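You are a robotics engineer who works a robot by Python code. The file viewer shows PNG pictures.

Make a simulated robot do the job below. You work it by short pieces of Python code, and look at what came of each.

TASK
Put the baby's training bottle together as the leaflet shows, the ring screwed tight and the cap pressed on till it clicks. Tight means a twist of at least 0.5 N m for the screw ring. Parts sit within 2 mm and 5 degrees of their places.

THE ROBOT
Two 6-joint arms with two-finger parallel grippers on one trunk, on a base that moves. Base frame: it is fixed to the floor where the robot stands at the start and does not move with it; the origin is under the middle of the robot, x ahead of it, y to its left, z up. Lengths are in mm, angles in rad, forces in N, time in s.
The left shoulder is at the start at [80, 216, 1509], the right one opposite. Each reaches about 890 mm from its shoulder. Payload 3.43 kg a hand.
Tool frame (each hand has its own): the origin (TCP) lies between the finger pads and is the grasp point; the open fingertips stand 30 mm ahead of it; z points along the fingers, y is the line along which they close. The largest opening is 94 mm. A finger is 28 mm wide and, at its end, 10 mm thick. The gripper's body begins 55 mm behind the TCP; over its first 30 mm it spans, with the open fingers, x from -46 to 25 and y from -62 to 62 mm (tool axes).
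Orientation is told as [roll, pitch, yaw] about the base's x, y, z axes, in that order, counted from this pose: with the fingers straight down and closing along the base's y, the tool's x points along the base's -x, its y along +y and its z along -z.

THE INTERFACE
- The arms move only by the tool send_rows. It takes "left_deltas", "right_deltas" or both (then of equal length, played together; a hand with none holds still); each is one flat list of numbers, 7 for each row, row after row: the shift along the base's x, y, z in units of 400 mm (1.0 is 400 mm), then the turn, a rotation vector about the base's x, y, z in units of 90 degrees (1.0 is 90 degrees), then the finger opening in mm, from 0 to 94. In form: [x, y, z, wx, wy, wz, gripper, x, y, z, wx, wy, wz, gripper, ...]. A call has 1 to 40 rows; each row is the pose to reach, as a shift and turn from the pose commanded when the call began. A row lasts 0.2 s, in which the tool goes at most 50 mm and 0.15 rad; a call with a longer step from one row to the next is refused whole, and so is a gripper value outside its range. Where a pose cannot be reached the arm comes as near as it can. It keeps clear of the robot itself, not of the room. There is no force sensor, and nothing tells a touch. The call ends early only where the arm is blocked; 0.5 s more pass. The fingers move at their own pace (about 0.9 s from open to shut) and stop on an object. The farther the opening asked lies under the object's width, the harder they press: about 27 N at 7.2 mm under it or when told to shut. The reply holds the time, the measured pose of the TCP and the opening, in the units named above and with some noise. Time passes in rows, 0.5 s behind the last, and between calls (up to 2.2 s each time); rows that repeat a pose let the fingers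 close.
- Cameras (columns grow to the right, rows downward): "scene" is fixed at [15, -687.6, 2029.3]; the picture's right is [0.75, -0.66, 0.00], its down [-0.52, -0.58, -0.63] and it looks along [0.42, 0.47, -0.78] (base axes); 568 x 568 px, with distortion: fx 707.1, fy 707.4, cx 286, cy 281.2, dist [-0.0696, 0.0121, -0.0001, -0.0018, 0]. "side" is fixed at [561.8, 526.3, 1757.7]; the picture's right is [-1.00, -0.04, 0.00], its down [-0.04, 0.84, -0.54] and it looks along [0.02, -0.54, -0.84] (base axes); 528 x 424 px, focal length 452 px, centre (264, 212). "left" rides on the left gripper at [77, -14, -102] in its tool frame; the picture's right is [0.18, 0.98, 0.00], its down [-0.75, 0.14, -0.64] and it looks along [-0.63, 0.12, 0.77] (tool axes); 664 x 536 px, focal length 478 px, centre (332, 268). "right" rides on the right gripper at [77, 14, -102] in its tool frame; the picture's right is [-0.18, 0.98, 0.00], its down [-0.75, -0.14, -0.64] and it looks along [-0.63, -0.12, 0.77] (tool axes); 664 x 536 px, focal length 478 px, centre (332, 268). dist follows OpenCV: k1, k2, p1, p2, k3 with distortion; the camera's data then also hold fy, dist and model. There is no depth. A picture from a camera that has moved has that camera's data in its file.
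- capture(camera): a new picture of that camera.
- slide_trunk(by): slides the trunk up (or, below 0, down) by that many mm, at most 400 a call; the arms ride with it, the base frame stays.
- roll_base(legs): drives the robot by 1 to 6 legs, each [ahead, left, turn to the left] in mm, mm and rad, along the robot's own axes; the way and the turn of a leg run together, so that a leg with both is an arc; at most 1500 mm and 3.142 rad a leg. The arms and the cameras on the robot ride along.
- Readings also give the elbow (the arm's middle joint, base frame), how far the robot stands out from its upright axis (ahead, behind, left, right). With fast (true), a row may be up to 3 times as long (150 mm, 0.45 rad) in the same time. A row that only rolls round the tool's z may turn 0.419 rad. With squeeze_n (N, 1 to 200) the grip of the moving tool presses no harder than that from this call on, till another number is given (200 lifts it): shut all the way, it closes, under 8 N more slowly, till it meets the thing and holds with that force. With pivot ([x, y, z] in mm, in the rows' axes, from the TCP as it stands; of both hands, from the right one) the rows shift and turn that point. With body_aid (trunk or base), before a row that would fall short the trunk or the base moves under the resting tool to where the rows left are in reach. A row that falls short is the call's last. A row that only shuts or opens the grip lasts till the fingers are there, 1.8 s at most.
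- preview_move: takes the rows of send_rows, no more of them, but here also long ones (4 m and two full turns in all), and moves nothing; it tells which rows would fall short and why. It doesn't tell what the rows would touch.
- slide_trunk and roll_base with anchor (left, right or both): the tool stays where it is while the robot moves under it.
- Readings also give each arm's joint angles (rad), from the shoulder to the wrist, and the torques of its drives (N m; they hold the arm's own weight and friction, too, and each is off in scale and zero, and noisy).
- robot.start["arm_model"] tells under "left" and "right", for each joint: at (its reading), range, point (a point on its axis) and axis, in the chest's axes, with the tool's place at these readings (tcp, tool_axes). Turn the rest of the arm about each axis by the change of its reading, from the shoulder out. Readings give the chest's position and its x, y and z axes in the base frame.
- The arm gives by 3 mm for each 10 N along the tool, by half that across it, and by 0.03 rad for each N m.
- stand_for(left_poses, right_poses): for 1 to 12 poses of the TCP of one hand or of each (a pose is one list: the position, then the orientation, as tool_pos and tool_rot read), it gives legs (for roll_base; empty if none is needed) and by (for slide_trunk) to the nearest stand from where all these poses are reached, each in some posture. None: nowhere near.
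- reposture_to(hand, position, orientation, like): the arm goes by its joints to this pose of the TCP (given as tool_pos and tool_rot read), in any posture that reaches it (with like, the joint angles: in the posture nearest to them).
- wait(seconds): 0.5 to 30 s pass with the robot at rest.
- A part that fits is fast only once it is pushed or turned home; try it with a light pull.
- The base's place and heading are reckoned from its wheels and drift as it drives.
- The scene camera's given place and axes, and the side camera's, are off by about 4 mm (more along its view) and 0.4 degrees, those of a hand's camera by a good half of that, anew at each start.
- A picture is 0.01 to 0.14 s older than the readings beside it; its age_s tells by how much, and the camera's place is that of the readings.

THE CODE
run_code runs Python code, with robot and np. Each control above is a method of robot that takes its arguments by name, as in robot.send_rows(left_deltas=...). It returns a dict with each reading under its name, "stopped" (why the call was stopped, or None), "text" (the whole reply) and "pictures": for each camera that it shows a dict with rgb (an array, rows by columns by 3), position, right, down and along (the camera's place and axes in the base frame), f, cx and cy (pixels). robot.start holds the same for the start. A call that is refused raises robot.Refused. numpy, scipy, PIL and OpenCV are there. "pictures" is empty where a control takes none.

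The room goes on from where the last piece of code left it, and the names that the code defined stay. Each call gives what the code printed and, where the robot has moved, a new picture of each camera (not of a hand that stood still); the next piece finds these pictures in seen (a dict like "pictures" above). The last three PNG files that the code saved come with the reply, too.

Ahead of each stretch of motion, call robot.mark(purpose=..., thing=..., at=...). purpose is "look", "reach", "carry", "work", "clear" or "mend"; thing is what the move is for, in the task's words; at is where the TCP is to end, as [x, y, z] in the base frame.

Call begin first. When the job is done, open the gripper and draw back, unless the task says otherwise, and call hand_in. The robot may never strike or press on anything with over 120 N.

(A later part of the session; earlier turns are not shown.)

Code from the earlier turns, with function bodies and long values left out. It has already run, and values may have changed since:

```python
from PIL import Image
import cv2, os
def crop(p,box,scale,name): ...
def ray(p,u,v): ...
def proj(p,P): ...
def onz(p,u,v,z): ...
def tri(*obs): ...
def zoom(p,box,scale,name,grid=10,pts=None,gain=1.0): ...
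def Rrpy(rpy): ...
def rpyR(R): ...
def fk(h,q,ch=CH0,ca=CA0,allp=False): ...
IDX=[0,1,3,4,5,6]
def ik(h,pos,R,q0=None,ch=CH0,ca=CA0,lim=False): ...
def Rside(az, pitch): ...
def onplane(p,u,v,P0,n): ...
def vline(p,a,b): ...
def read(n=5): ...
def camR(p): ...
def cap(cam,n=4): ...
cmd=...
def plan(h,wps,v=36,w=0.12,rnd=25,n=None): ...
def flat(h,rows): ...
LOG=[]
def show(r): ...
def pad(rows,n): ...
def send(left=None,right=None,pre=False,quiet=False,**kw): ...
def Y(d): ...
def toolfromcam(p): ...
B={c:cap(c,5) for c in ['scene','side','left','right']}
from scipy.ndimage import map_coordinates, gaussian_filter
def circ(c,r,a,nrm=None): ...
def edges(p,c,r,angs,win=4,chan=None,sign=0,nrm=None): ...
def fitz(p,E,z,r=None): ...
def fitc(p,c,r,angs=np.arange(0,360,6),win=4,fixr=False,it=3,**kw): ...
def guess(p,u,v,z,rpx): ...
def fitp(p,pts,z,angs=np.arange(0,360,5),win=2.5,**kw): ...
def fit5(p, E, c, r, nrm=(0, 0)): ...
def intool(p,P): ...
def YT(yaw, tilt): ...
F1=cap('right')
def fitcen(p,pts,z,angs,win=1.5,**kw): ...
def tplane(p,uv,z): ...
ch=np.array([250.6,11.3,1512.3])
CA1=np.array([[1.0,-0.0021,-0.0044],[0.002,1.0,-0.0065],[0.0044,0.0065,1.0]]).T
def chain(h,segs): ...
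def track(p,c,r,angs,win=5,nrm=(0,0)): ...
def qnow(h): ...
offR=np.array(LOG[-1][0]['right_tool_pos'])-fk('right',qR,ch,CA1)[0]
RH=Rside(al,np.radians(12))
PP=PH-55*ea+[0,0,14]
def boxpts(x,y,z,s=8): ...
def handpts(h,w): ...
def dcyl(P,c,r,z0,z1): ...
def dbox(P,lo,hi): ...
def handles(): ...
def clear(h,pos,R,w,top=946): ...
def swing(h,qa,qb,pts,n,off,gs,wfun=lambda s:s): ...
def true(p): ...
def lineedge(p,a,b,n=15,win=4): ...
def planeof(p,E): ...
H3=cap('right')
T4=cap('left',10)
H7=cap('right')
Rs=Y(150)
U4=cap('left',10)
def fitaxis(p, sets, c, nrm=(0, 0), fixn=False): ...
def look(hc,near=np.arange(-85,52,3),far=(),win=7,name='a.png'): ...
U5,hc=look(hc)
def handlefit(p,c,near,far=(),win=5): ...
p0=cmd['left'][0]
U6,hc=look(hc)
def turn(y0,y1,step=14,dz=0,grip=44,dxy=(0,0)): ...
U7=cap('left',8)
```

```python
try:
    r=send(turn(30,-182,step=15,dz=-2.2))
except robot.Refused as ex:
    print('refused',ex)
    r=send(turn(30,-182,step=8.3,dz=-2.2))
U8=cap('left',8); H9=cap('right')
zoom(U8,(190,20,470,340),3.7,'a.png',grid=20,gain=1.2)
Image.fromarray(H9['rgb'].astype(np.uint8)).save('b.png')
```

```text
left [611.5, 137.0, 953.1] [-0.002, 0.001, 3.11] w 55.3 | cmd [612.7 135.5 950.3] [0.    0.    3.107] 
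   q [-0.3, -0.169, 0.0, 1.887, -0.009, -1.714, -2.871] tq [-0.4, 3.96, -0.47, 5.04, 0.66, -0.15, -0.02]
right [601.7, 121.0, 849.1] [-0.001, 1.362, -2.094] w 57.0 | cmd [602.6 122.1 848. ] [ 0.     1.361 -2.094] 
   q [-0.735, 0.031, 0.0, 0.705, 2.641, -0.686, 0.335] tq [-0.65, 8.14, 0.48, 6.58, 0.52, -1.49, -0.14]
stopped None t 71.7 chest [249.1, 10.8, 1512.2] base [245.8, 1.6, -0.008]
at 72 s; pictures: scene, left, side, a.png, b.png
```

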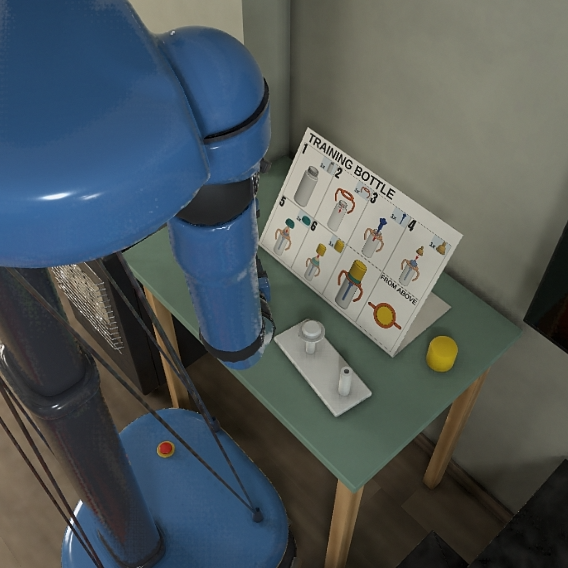

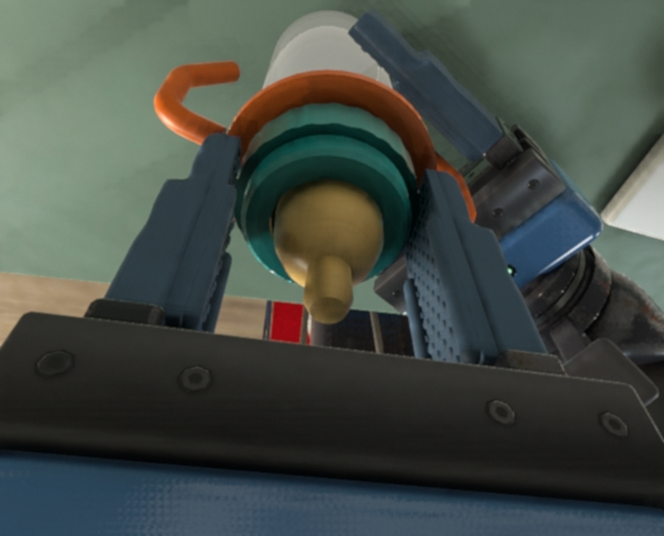

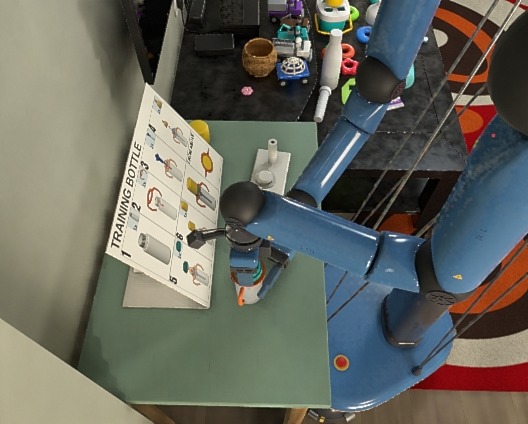

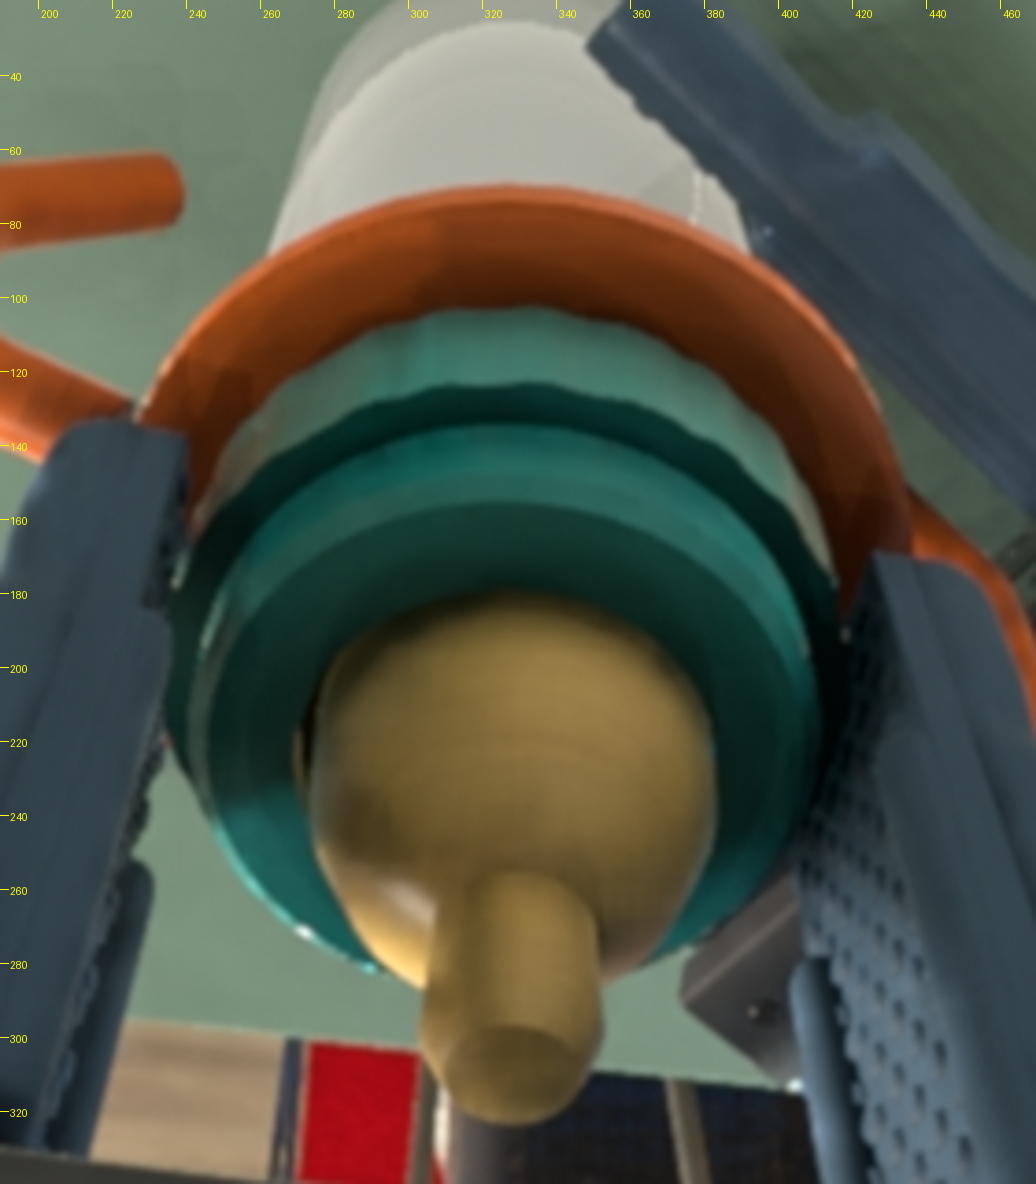

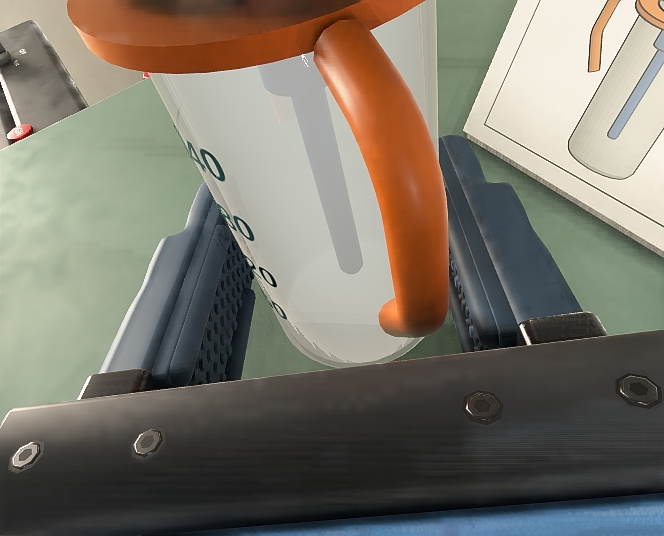

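```python
def gap(U,hc,near=None):
    Ut=true(U); tp,tR=toolfromcam(U); yaw=np.degrees(rpyR(tR)[2]); a0=yaw+190
    near=np.array([a for a in np.arange(a0-62,a0+62,3) if abs((a-78+90)%180-90)>10])
    h,_,e,E=handlefit(Ut,hc,near,win=6)
    # nipple top seen from the hand
    return h,(tR.T@(h-tp)),e
for nm,U,v in [('U4',U4,(326.3,230)),('U5',U5,(326,280)),('U6',U6,(328,297.5)),('U7',U7,(323,300.5)),('U8',U8,(329,310))]:
    h,t,e=gap(U,[611.5,137,914]); Ut=true(U); tp,tR=toolfromcam(U)
    P=tR.T@(onplane(Ut,*v,tp,tR[:,0])-tp)
    print(nm,h.round(1),'handle in tool',t.round(2),round(e,3),'nipple top in tool',P.round(2))
```

```text
U4 [612.6 137.4 913.4] handle in tool [-1.51 -0.6  69.93] 0.038 nipple top in tool [ 0.   -0.1   8.69]
U5 [611.1 138.5 915.2] handle in tool [-0.85 -0.54 46.41] 0.036 nipple top in tool [ -0.     0.03 -13.13]
U6 [611.3 137.1 914.2] handle in tool [-1.04  0.37 41.22] 0.04 nipple top in tool [ -0.     0.59 -19.48]
U7 [611.9 135.4 914.1] handle in tool [-0.89 -0.22 39.65] 0.055 nipple top in tool [  0.    -0.63 -20.76]
U8 [611.7 135.8 920.5] handle in tool [ 0.19  0.3  32.63] 0.036 nipple top in tool [  0.     0.86 -23.72]
at 72 s; pictures: none, as the robot has not moved
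```

```python
robot.mark(purpose='work',thing='screw ring (regrip for the next turn)',at=[612,136,952])
p0=cmd['left'][0]; pu=p0+[0,0,2.2]
rows=[(pu,Y(-182),44.),(pu,Y(-182),70.)]
save=cmd['left']; cmd['left']=[pu,Y(-182),70.]; rows+=turn(-182,150,step=22.5,grip=70); cmd['left']=save
r=send(rows)
U9=cap('left',8); U9t=true(U9); tp,tR=toolfromcam(U9)
h,t,e=gap(U9,[611.5,137,914]); print('handle',h.round(1),t.round(2),'nipple',tR.T@(onplane(U9t,329,310,tp,tR[:,0])-tp))
zoom(U9,(190,20,470,340),3.7,'a.png',grid=20,gain=1.2)
```

```text
left [610.7, 136.3, 952.5] [-0.001, -0.002, 2.622] w 70.7 | cmd [612.7 135.5 952.5] [0.    0.    2.618] 
   q [-0.302, -0.171, 0.0, 1.887, -0.007, -1.716, 2.925] tq [-0.2, 5.29, -0.44, 7.11, 0.15, 0.07, 0.02]
right [602.5, 120.9, 847.9] [-0.003, 1.358, -2.096] w 57.0 | cmd [602.6 122.1 848. ] [ 0.     1.361 -2.094] 
   q [-0.735, 0.031, 0.0, 0.707, 2.637, -0.681, 0.34] tq [-0.8, 5.83, 0.12, 5.63, 0.24, -0.75, 0.0]
stopped None t 76.1 chest [250.9, 11.1, 1512.1] base [245.9, 1.6, -0.008]
handle [611.2 137.9 915.6] [-0.36 -0.99 36.8 ] nipple [ 8.25498141e-15  8.59852648e-01 -2.37273243e+01]
at 76 s; pictures: scene, left, side, a.png
```

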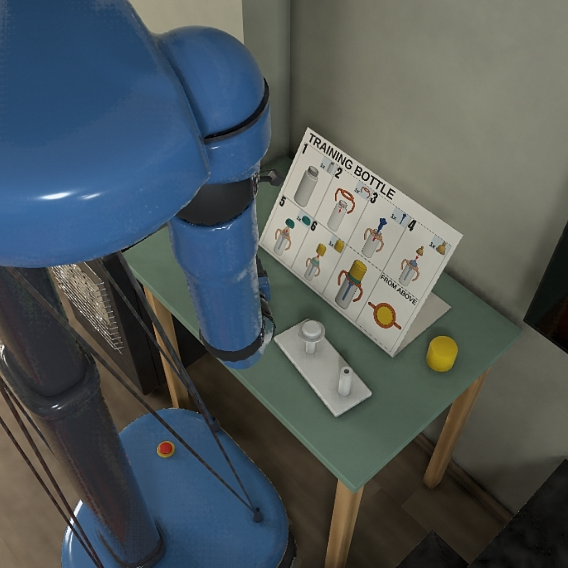

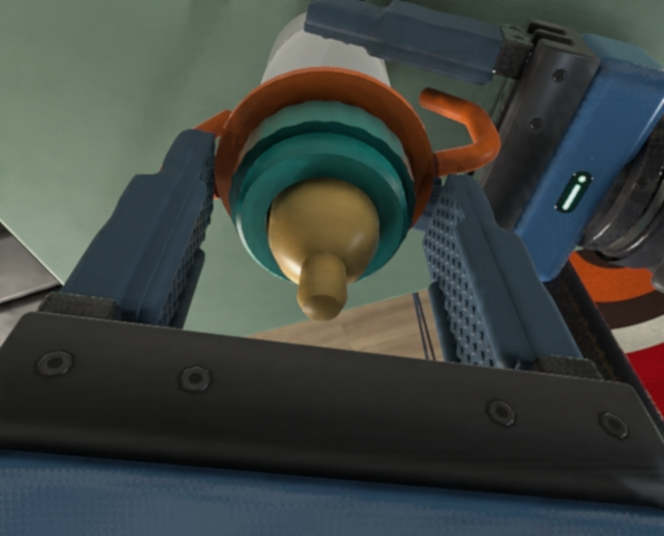

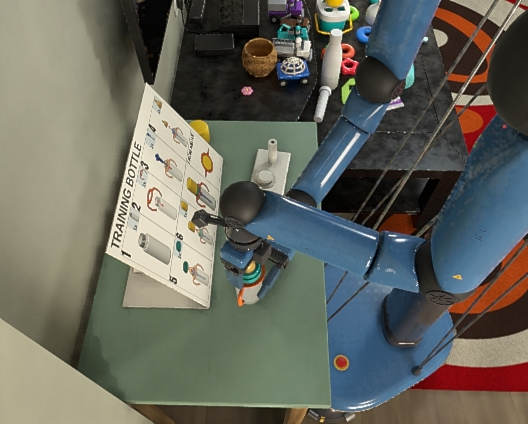

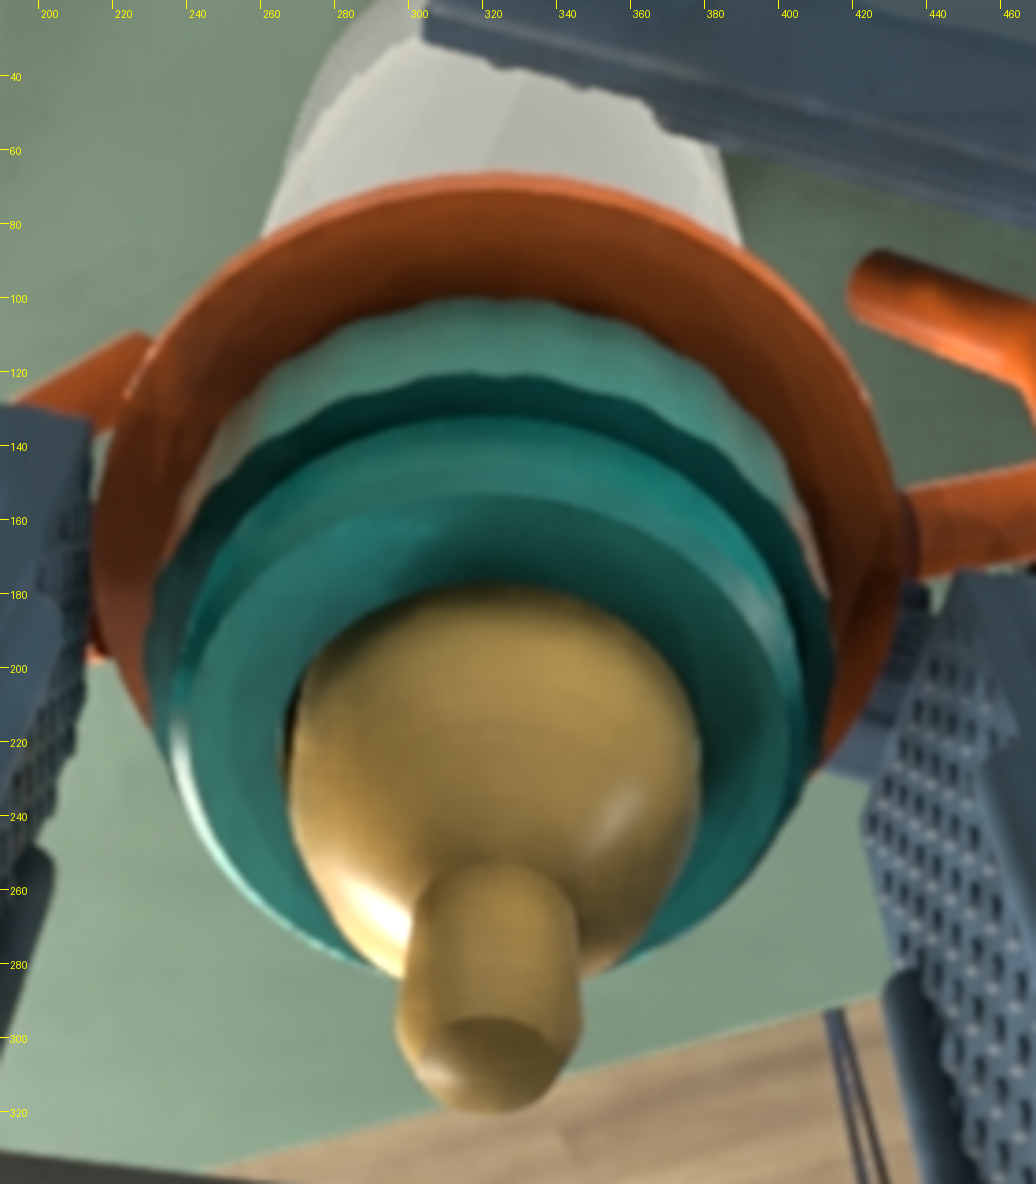

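```python
def colprof(p,u,v0,v1):
    g=gaussian_filter(p['rgb'],(0.3,2,0))[:,u]; d=np.linalg.norm(np.diff(g,axis=0),axis=1); return [(v+.5,round(d[v])) for v in range(v0,v1) if d[v]>d[v-1] and d[v]>=d[v+1] and d[v]>6]
for nm,U,u in [('U6',U6,331),('U8',U8,331),('U9',U9,323)]: print(nm,colprof(U,u,55,185))
def zgap(U,u,vh,vr,vt):
    Ut=true(U); tp,tR=toolfromcam(U); o=Ut['position']; d=(tp-o)*[1,1,0]; d/=np.linalg.norm(d); c=tp+tR@[-.5,0,0]
    return [round(float(onplane(Ut,u,v,c-rr*d,d)[2]-tp[2]),2) for v,rr in [(vh,36.25),(vr,28.3),(vt,23.55)]]
print(zgap(U6,331,68.5,102,154.7),zgap(U8,331,73.5,102.3,155),zgap(U9,323,70.7,100,152.7))
```

```text
U6 [(64.5, 30), (68.5, 33), (86.5, 6), (89.5, 7), (102.5, 38), (122.5, 40), (134.5, 20), (139.5, 7), (155.5, 15), (178.5, 9)]
U8 [(69.5, 42), (73.5, 24), (102.5, 23), (107.5, 7), (122.5, 36), (134.5, 22), (139.5, 7), (155.5, 18), (180.5, 7), (184.5, 13)]
U9 [(66.5, 32), (70.5, 37), (100.5, 22), (104.5, 7), (107.5, 7), (121.5, 37), (132.5, 17), (138.5, 7), (153.5, 13), (176.5, 8), (183.5, 13)]
[-39.23, -34.26, -10.08] [-34.86, -34.08, -9.91] [-36.77, -35.44, -11.14]
at 76 s; pictures: none, as the robot has not moved
```

```python
robot.mark(purpose='work',thing='screw ring',at=[612,136,950])
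p0=cmd['left'][0]+[.6,1.0,-.3]
rows=[(p0,Y(150),62.),(p0,Y(150),44.)]
save=cmd['left']; cmd['left']=[p0,Y(150),44.]; rows+=turn(150,80,step=15,dz=-1.2); cmd['left']=save
yaw=80
def st(r):
    lag=(r['left_tool_rot'][2]-np.radians(yaw)+np.pi)%(2*np.pi)-np.pi
    print('yaw',yaw,'lag',round(lag,3),'tq7',r['left_joint torques'][6],'w',r['left_width'],'z',r['left_tool_pos'][2],'Ltq',r['left_joint torques'],'Rtq',r['right_joint torques'],'Rrot',r['right_tool_rot'],r['stopped']); return r['left_joint torques'][6]
r=send(rows,quiet=True); t=st(r)
while abs(t)<0.15 and yaw>-150 and not r['stopped']:
    r=send(turn(yaw,yaw-20,step=15,dz=-.2),quiet=True); yaw-=20; t=st(r)
U10=cap('left',8); H10=cap('right')
zoom(U10,(190,20,470,340),3.7,'a.png',grid=20,gain=1.2)
Image.fromarray(H10['rgb'].astype(np.uint8)).save('b.png')
```

```text
yaw 80 lag 0.001 tq7 0.03 w 55.0 z 951.2 Ltq [-0.48, 5.57, -0.88, 6.71, -0.2, 0.22, 0.03] Rtq [-1.64, 5.66, 0.32, 5.73, 0.14, -0.4, 0.1] Rrot [-0.002, 1.355, -2.098] None
yaw 60 lag 0.003 tq7 -0.02 w 55.0 z 950.9 Ltq [-0.3, 5.97, -0.65, 6.13, -0.08, 0.07, -0.02] Rtq [-1.02, 5.49, 0.55, 5.37, 0.12, -0.7, 0.03] Rrot [0.0, 1.356, -2.096] None
yaw 40 lag 0.002 tq7 0.01 w 55.0 z 950.7 Ltq [-0.57, 6.22, -0.65, 5.68, 0.0, 0.48, 0.01] Rtq [-0.99, 5.33, 0.22, 4.19, 0.13, -1.25, -0.07] Rrot [-0.004, 1.358, -2.097] None
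yaw 20 lag -0.0 tq7 0.1 w 55.0 z 950.6 Ltq [-0.37, 5.39, -0.64, 6.72, -0.34, 0.05, 0.1] Rtq [-1.21, 5.6, 0.51, 5.99, 0.12, -0.31, 0.19] Rrot [0.001, 1.355, -2.093] None
yaw 0 lag 0.001 tq7 -0.05 w 55.0 z 950.4 Ltq [-0.36, 5.86, -0.45, 7.11, 0.36, 0.44, -0.05] Rtq [-1.56, 5.3, 0.15, 5.29, -0.02, -0.67, 0.0] Rrot [-0.012, 1.358, -2.108] None
yaw -20 lag 0.006 tq7 -0.03 w 55.0 z 950.2 Ltq [-0.22, 5.0, -0.46, 5.23, 0.34, -0.03, -0.03] Rtq [-1.14, 5.94, 0.29, 5.17, 0.23, -1.26, -0.08] Rrot [0.0, 1.359, -2.094] None
yaw -40 lag 0.008 tq7 -0.14 w 55.0 z 950.6 Ltq [-0.23, 5.06, -0.73, 5.61, 0.31, 0.0, -0.14] Rtq [-0.95, 6.48, 0.07, 5.35, 0.19, -1.4, -0.09] Rrot [-0.007, 1.356, -2.102] None
yaw -60 lag 0.016 tq7 -0.7 w 55.0 z 949.7 Ltq [-0.18, 3.98, -0.66, 5.06, -0.25, -0.46, -0.7] Rtq [-0.26, 6.48, 0.52, 5.91, 0.23, -1.03, -0.01] Rrot [0.012, 1.357, -2.097] None
at 85 s; pictures: scene, left, side, a.png, b.png
```

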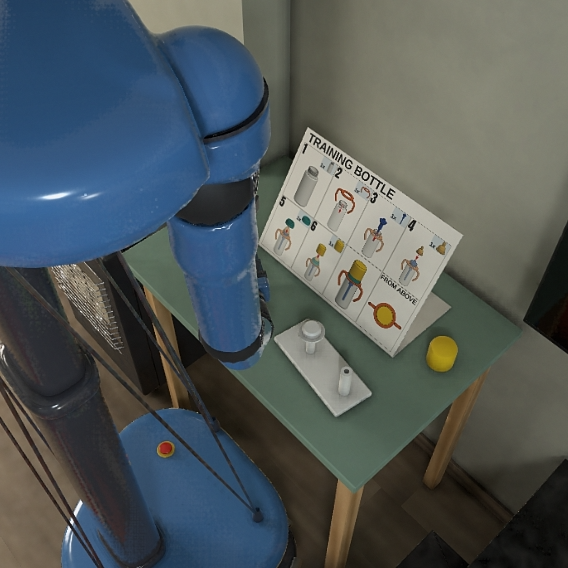

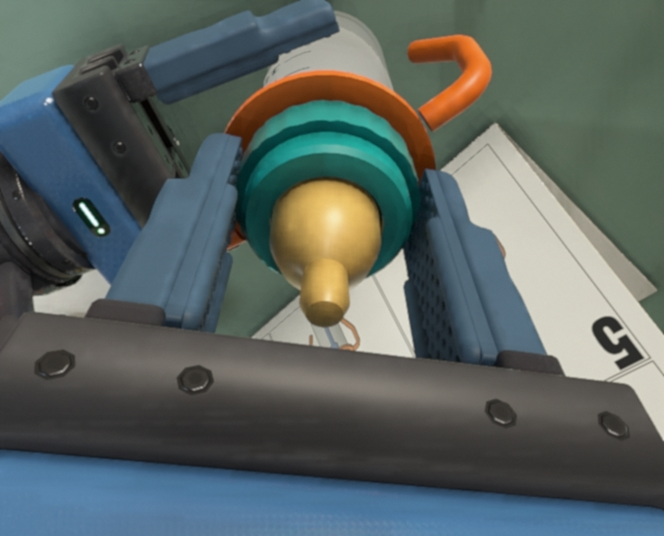

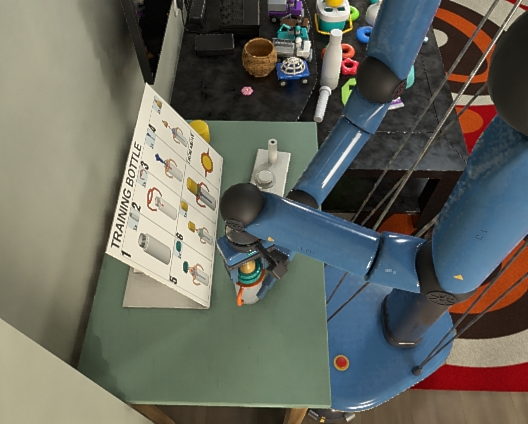

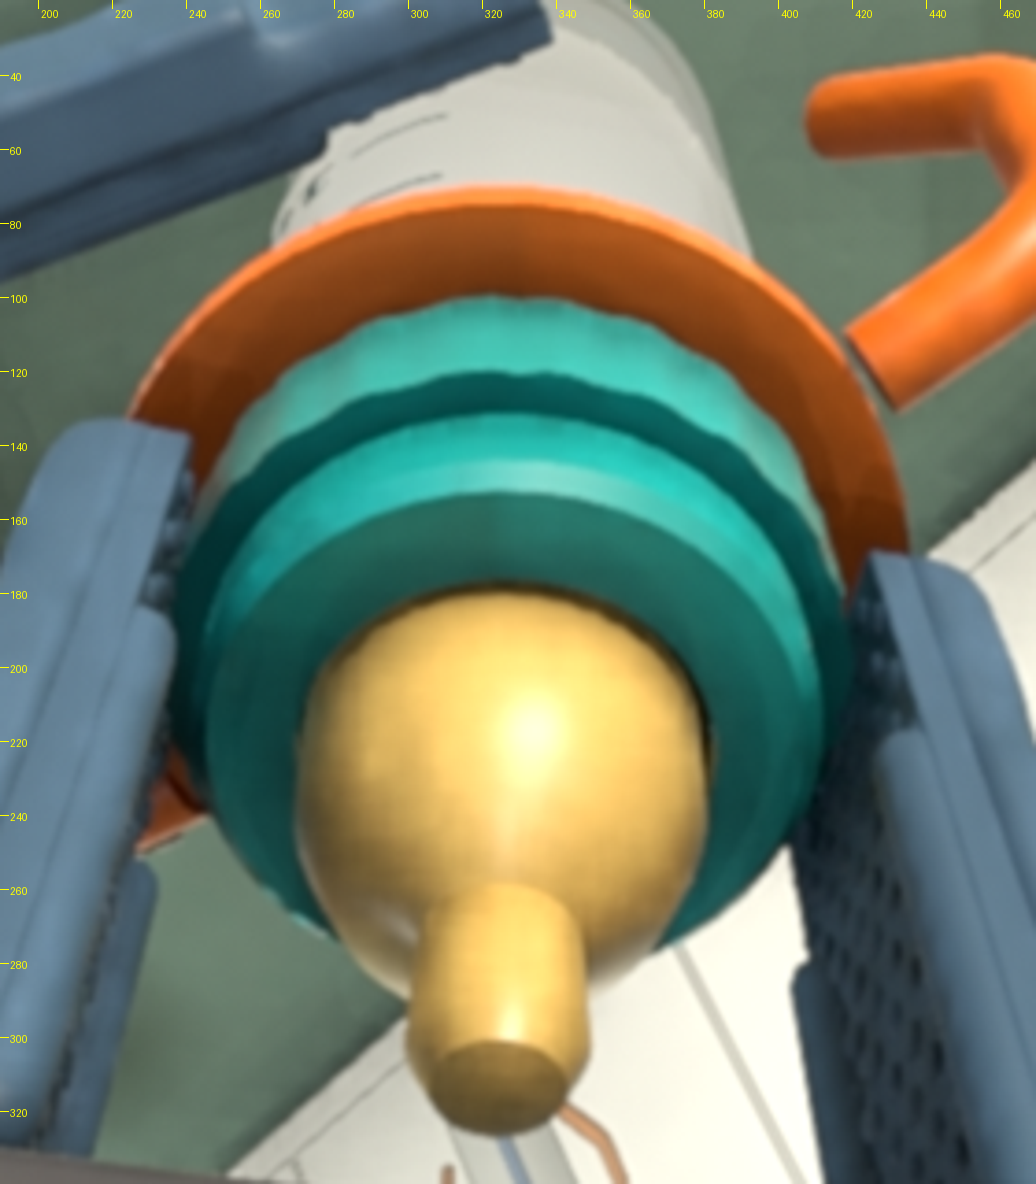

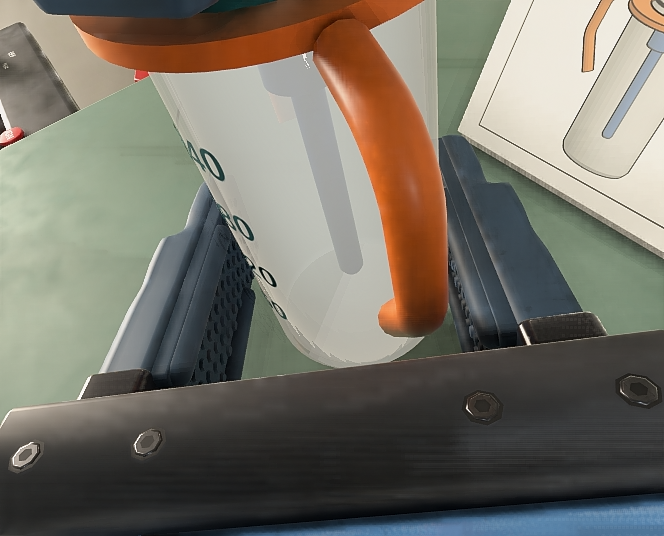

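```python
r=send(turn(yaw,yaw-7,step=7),quiet=True); yaw-=7; t=st(r)
U11=cap('left',8); H11=cap('right')
im=Image.new('RGB',(1200,1000))
im.paste(zoom(U10,(230,85,430,145),6,'t.png',grid=10),(0,0)); im.paste(zoom(U11,(230,85,430,145),6,'t.png',grid=10),(0,360))
im.paste(zoom(H3,(160,130,300,200),4,'t.png',grid=10),(0,720)); im.paste(zoom(H11,(160,130,300,200),4,'t.png',grid=10),(600,720)); os.remove('t.png'); im.save('a.png')
```

```text
yaw -67 lag 0.019 tq7 -0.71 w 55.0 z 950.3 Ltq [-0.99, 4.6, -0.89, 5.2, -0.39, -0.24, -0.71] Rtq [-0.12, 6.95, 0.26, 6.37, 0.05, -1.12, -0.03] Rrot [-0.005, 1.358, -2.118] None
at 85 s; pictures: scene, left, side, a.png
```

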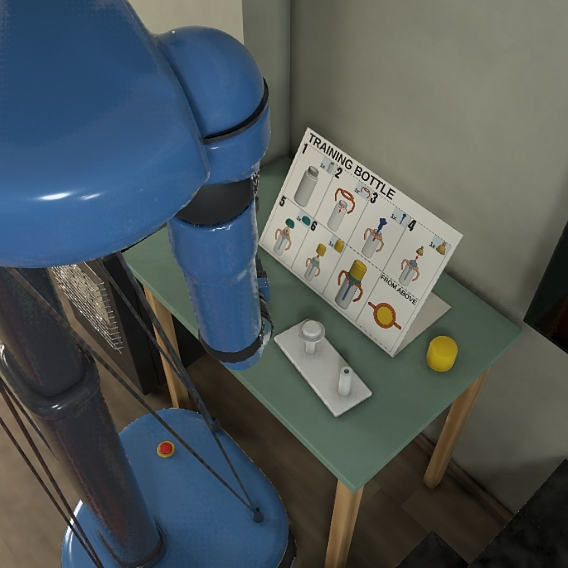

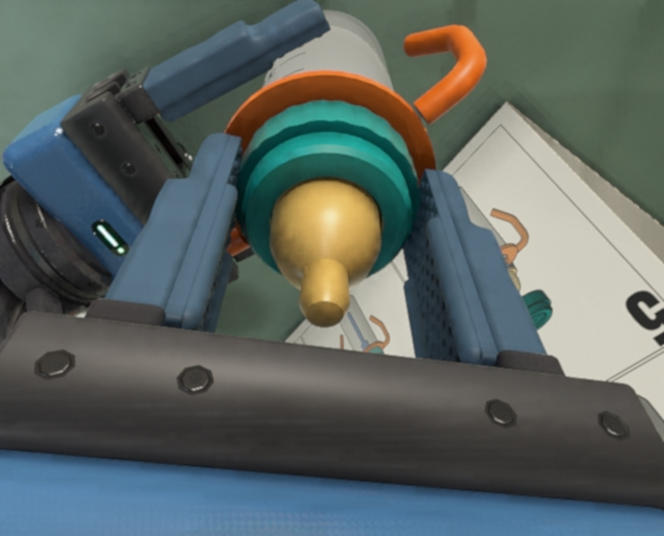

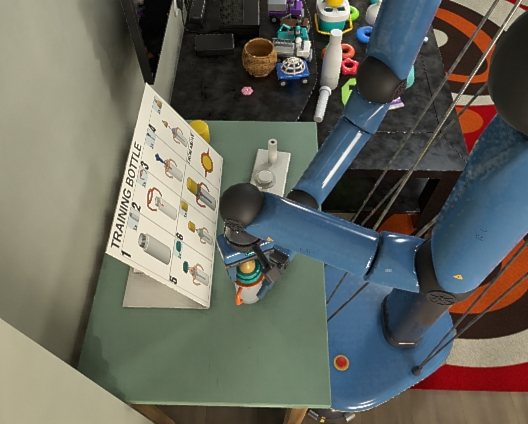

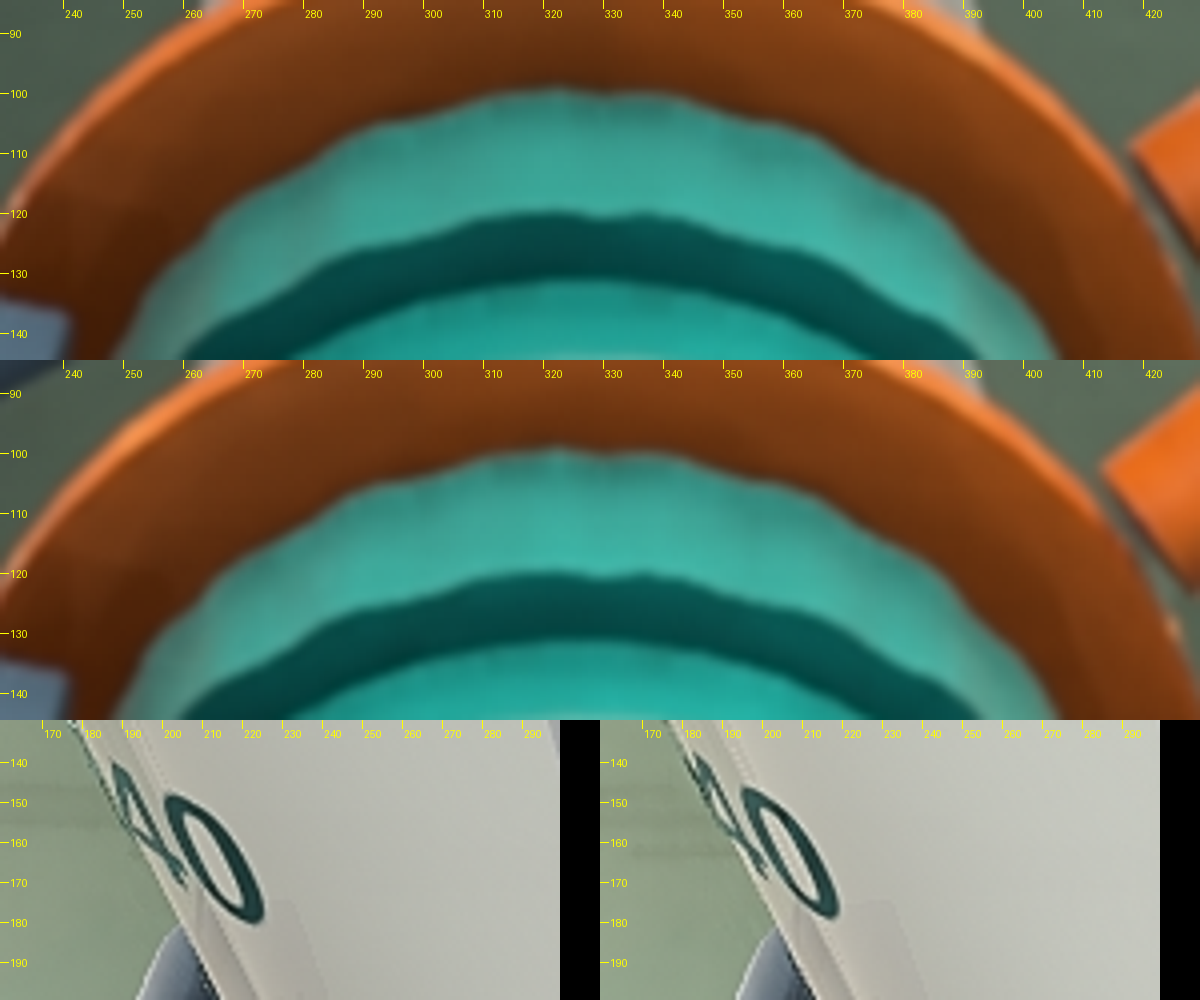

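```python
def darkcen(p,box):
    g=p['rgb'][box[1]:box[3],box[0]:box[2]]; w=np.clip(130-g[...,0],0,None); ys,xs=np.mgrid[box[1]:box[3],box[0]:box[2]]
    return (w*xs).sum()/w.sum(),(w*ys).sum()/w.sum()
def cylang(p,uv,r=29.1):
    pt=true(p); tp,tR=toolfromcam(p); c=(tp+tR@[0,0,17.5])[:2]; o,d=ray(pt,*uv)
    a=d[:2]@d[:2]; b=2*d[:2]@(o[:2]-c); cc=(o[:2]-c)@(o[:2]-c)-r*r; t=(-b-np.sqrt(max(b*b-4*a*cc,0)))/2/a; P=o+t*d
    return round(float(np.degrees(np.arctan2(*(P[:2]-c)[::-1])-np.arctan2(tR[1,2],tR[0,2]))%360),1),round(float(P[2]),1)
im=Image.new('RGB',(1400,900))
for i,(nm,p) in enumerate([('H3',H3),('H9',H9),('H10',H10),('H11',H11)]):
    im.paste(zoom(p,(185,135,235,190),7,'t.png',grid=10),(350*i,0)); im.paste(zoom(p,(300,0,370,100),5,'t.png',grid=10),(350*i,390))
os.remove('t.png'); im.save('a.png')
for nm,p in [('H3',H3),('H7',H7),('H9',H9),('H10',H10),('H11',H11)]:
    g=p['rgb'][160:186,200:235,0]; m=g<90; ys,xs=np.nonzero(m); k=(xs+200>=205+ (ys+160-170)*0.5); 
    xs,ys=xs[k]+200,ys[k]+160; i=np.argsort(xs+0.3*ys)[-6:]; uv=(xs[i].mean(),ys[i].mean()); print(nm,np.round(uv,1),cylang(p,uv))
for l,c in LOG[-10:]: print(l['clock'],l['left_joint angles'][6],l['left_joint torques'][6],l['left_joint torques'][0],l['right_joint torques'],l['right_joint angles'])
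```

```text
H3 [224.7 178.2] (144.6, 886.3)
H7 [224.7 178.2] (144.7, 886.0)
H9 [223.7 178.2] (144.2, 885.9)
H10 [223.3 178.2] (143.3, 886.0)
H11 [218.2 177.2] (140.5, 885.5)
76.1 2.925 0.02 -0.2 [-0.8, 5.83, 0.12, 5.63, 0.24, -0.75, 0.0] [-0.735, 0.031, 0.0, 0.707, 2.637, -0.681, 0.34]
78.4 1.693 0.03 -0.48 [-1.64, 5.66, 0.32, 5.73, 0.14, -0.4, 0.1] [-0.737, 0.03, 0.0, 0.71, 2.639, -0.675, 0.34]
79.2 1.346 -0.02 -0.3 [-1.02, 5.49, 0.55, 5.37, 0.12, -0.7, 0.03] [-0.737, 0.03, 0.0, 0.71, 2.639, -0.675, 0.339]
80.1 0.997 0.01 -0.57 [-0.99, 5.33, 0.22, 4.19, 0.13, -1.25, -0.07] [-0.737, 0.031, 0.0, 0.707, 2.641, -0.677, 0.339]
81.1 0.646 0.1 -0.37 [-1.21, 5.6, 0.51, 5.99, 0.12, -0.31, 0.19] [-0.737, 0.031, 0.0, 0.709, 2.641, -0.677, 0.337]
82.0 0.3 -0.05 -0.36 [-1.56, 5.3, 0.15, 5.29, -0.02, -0.67, 0.0] [-0.735, 0.031, 0.0, 0.707, 2.639, -0.679, 0.34]
82.8 -0.042 -0.03 -0.22 [-1.14, 5.94, 0.29, 5.17, 0.23, -1.26, -0.08] [-0.737, 0.031, 0.0, 0.705, 2.642, -0.681, 0.335]
83.8 -0.391 -0.14 -0.23 [-0.95, 6.48, 0.07, 5.35, 0.19, -1.4, -0.09] [-0.738, 0.03, 0.0, 0.707, 2.649, -0.679, 0.332]
84.7 -0.735 -0.7 -0.18 [-0.26, 6.48, 0.52, 5.91, 0.23, -1.03, -0.01] [-0.749, 0.026, 0.0, 0.716, 2.686, -0.665, 0.305]
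85.4 -0.853 -0.71 -0.99 [-0.12, 6.95, 0.26, 6.37, 0.05, -1.12, -0.03] [-0.749, 0.028, 0.0, 0.71, 2.691, -0.668, 0.305]
at 85 s; pictures: a.png
```

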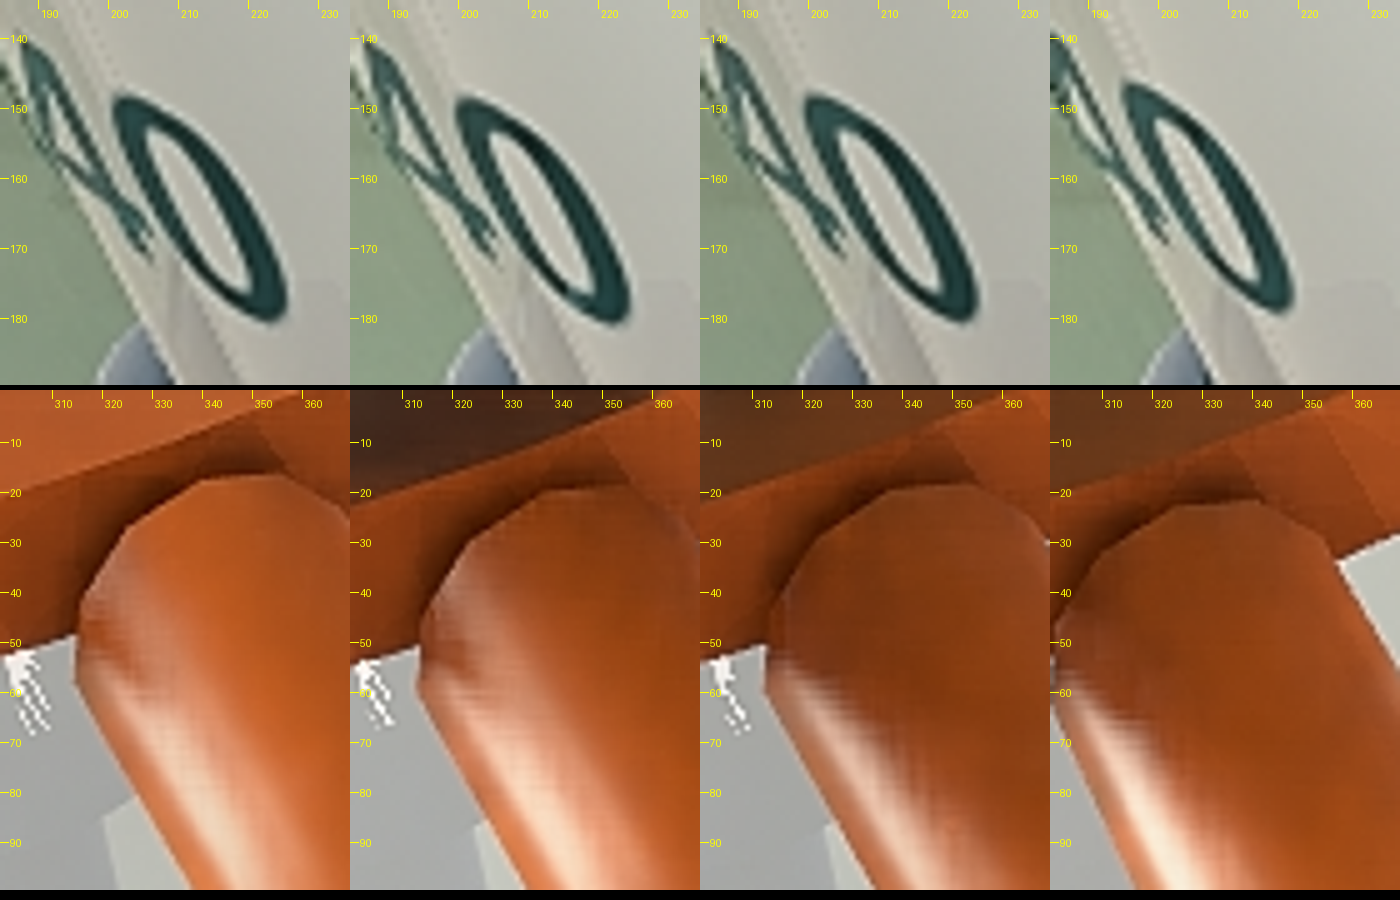

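```python
def jac(h,q,pt):
    pos,R,P,Ax=fk(h,q,ch,CA1,True); off=(offR if h=='right' else np.array([7,9.5,0])); P=P+off
    return np.array([np.r_[np.cross(Ax[i],(pt-P[i])/1000),Ax[i]] for i in IDX])
free=[l for l,c in LOG if 43.4<l['clock']<64.8 and abs(l['clock']-49.4)>.1]+[l for l,c in LOG if abs(l['clock']-76.1)<.1]
tR0=np.mean([l['right_joint torques'] for l in free],0); print('right free',tR0.round(2),np.std([l['right_joint torques'] for l in free],0).round(2))
fl=[l for l,c in LOG if l['clock'] in (63.4,64.7,76.1)]; tL0=np.mean([l['left_joint torques'] for l in fl],0); print('left free',tL0.round(2),'tq7 zero',np.mean([l['left_joint torques'][6] for l,c in LOG if l['clock']<65]).round(3))
pt=np.array([612,136,930.]); sig=np.array([.4,.5,.5,.1,.1,.04])
for l,c in LOG[-4:]:
    JL=jac('left',l['left_joint angles'],pt); JR=jac('right',l['right_joint angles'],pt)
    dL=(np.array(l['left_joint torques'])-tL0)[IDX]; dR=(np.array(l['right_joint torques'])-tR0)[IDX]
    wl=np.linalg.solve(JL,dL)
    # right arm alone for the twist: forces taken from the left arm without its last joint
    M=np.vstack([JL[:5]/sig[:5,None],-JR/sig[:,None]]); b=np.r_[dL[:5]/sig[:5],dR/sig]
    M=np.c_[M,np.r_[np.zeros(5),JR[:,2]/sig]]  # table takes vertical force
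    w,*_=np.linalg.lstsq(M,b,rcond=None); cov=np.linalg.inv(M.T@M)
    print(l['clock'],'left wrench',wl.round(2),'| without left joint 7: twist',w[5].round(2),'+-',np.sqrt(cov[5,5]).round(2))
```

```text
right free [-0.82  6.61  0.35  5.93  0.33 -0.87  0.05] [0.24 0.4  0.2  0.29 0.08 0.09 0.04]
left free [-0.5   5.13 -0.56  7.05  0.11  0.1   0.03] tq7 zero 0.031
82.8 left wrench [ 4.46 -0.15 -5.19 -0.14  1.18 -0.05] | without left joint 7: twist -0.1 +- 0.19
83.8 left wrench [ 3.79  0.41 -4.11 -0.23  1.   -0.16] | without left joint 7: twist -0.16 +- 0.19
84.7 left wrench [ 2.97  2.83 -4.42 -0.03  1.07 -0.73] | without left joint 7: twist -0.5 +- 0.2
85.4 left wrench [ 3.44 -0.14 -4.65  0.71  0.92 -0.74] | without left joint 7: twist -0.71 +- 0.2
at 85 s; pictures: none, as the robot has not moved
```

```python
F1t=true(F1); Cs=cap('scene',8); Cd=cap('side',8)
_,_,_,Ec=fitp(F1t,[(253.5,357),(321.7,353),(286,334.5),(289,373)],853,angs=np.r_[np.arange(-90,70,5),np.arange(100,230,5)],win=1.5)
for z in (848,851,854,857): print(z,fitz(F1t,Ec,z))
c=fitz(F1t,Ec,853)[0]; d=(c-F1t['position'])*[1,1,0]; d/=np.linalg.norm(d)
for z in (850,853,856):
    c,rr,_=fitz(F1t,Ec,z); print(z,'bottom',onplane(F1t,288,281,c-28*d,d).round(1))
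print('shift in scene',np.abs(Cs['rgb'][330:375,420:462]-B['scene']['rgb'][330:375,420:462]).mean())
print(tri((F1t,*proj(F1t,c)[0]),(Cs,443.2,347)),tri((F1t,*proj(F1t,c)[0]),(Cd,198.8,127)))
zoom(Cd,(175,110,230,160),14,'a.png',grid=5)
zoom(T4,(50,200,260,335),5.5,'b.png',grid=10)
```

```text
848 (array([ 783.61288344, -310.51963719,  848.        ]), np.float64(26.677359743841166), np.float64(0.09819354751511256))
851 (array([ 779.26981607, -309.24094649,  851.        ]), np.float64(26.29636486119778), np.float64(0.09662351953443604))
854 (array([ 774.92675072, -307.96225766,  854.        ]), np.float64(25.915370284112672), np.float64(0.09505132853481157))
857 (array([ 770.5836873 , -306.68357081,  857.        ]), np.float64(25.534375895934367), np.float64(0.0934769610120334))
850 bottom [ 753.1 -304.4  798.5]
853 bottom [ 748.7 -303.1  802.6]
856 bottom [ 744.4 -301.8  806.7]
shift in scene 2.297791005291005
(array([ 768.4, -308.7,  855.3]), [3.4, 3.4]) (array([ 773. , -309. ,  857.6]), [2.6, 2.6])
at 85 s; pictures: a.png, b.png
```

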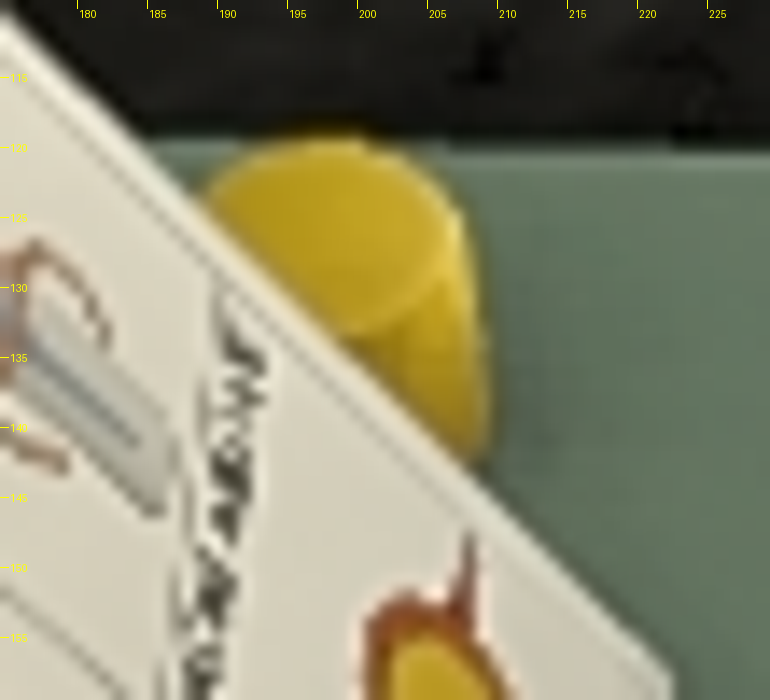

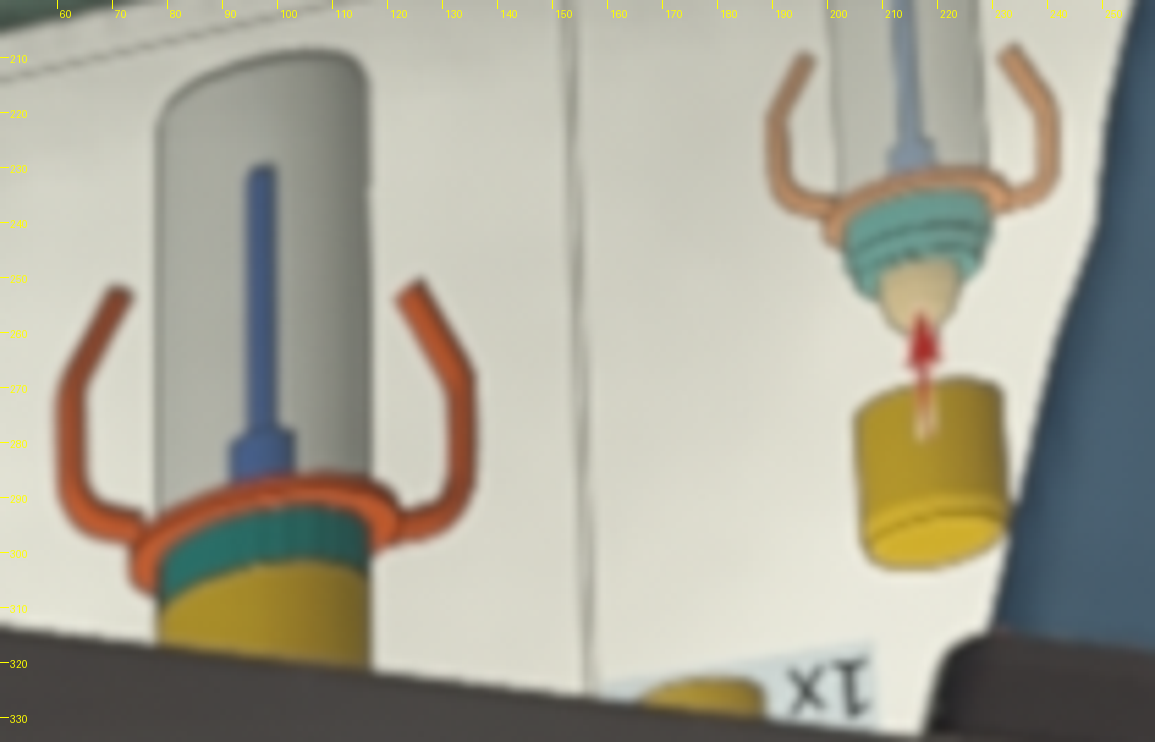

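```python
CP=np.array([774.5,-308,852.])
for yw in (50,65,80,95):
    for tl in (0,5,8):
        R=YT(yw,tl); P=CP-R[:,2]*15*[1,1,0]; print(yw,tl,[clear('right',P+[0,0,dz],R,80)['leaf'] for dz in (0,40,90)],end=' | ')
    print()
RC=YT(70,6); PC=CP-RC[:,2]*15*[1,1,0]+[0,0,45]
qH=ik('right',cmd['right'][0]-offR,RH,qnow('right'),ch,CA1)[0]
qP=ik('right',PP-offR,RH,qH,ch,CA1)[0]
qC=ik('right',PC-offR,RC,[.2,.3,0,1.1,0,-1.3,-1.4],ch,CA1)[0]; print(qP.round(2),qC.round(2))
```

```text
50 0 [11, 11, 23] | 50 5 [17, 15, 22] | 50 8 [18, 16, 22] | 
65 0 [10, 13, 25] | 65 5 [16, 20, 32] | 65 8 [20, 24, 34] | 
80 0 [12, 16, 21] | 80 5 [19, 23, 28] | 80 8 [23, 27, 32] | 
95 0 [15, 14, 19] | 95 5 [23, 21, 25] | 95 8 [27, 25, 28] | 
[-0.64 -0.18  0.    1.02  2.42 -0.63  0.53] [ 0.27  0.3   0.    1.17  0.1  -1.46 -1.5 ]
at 85 s; pictures: none, as the robot has not moved
```

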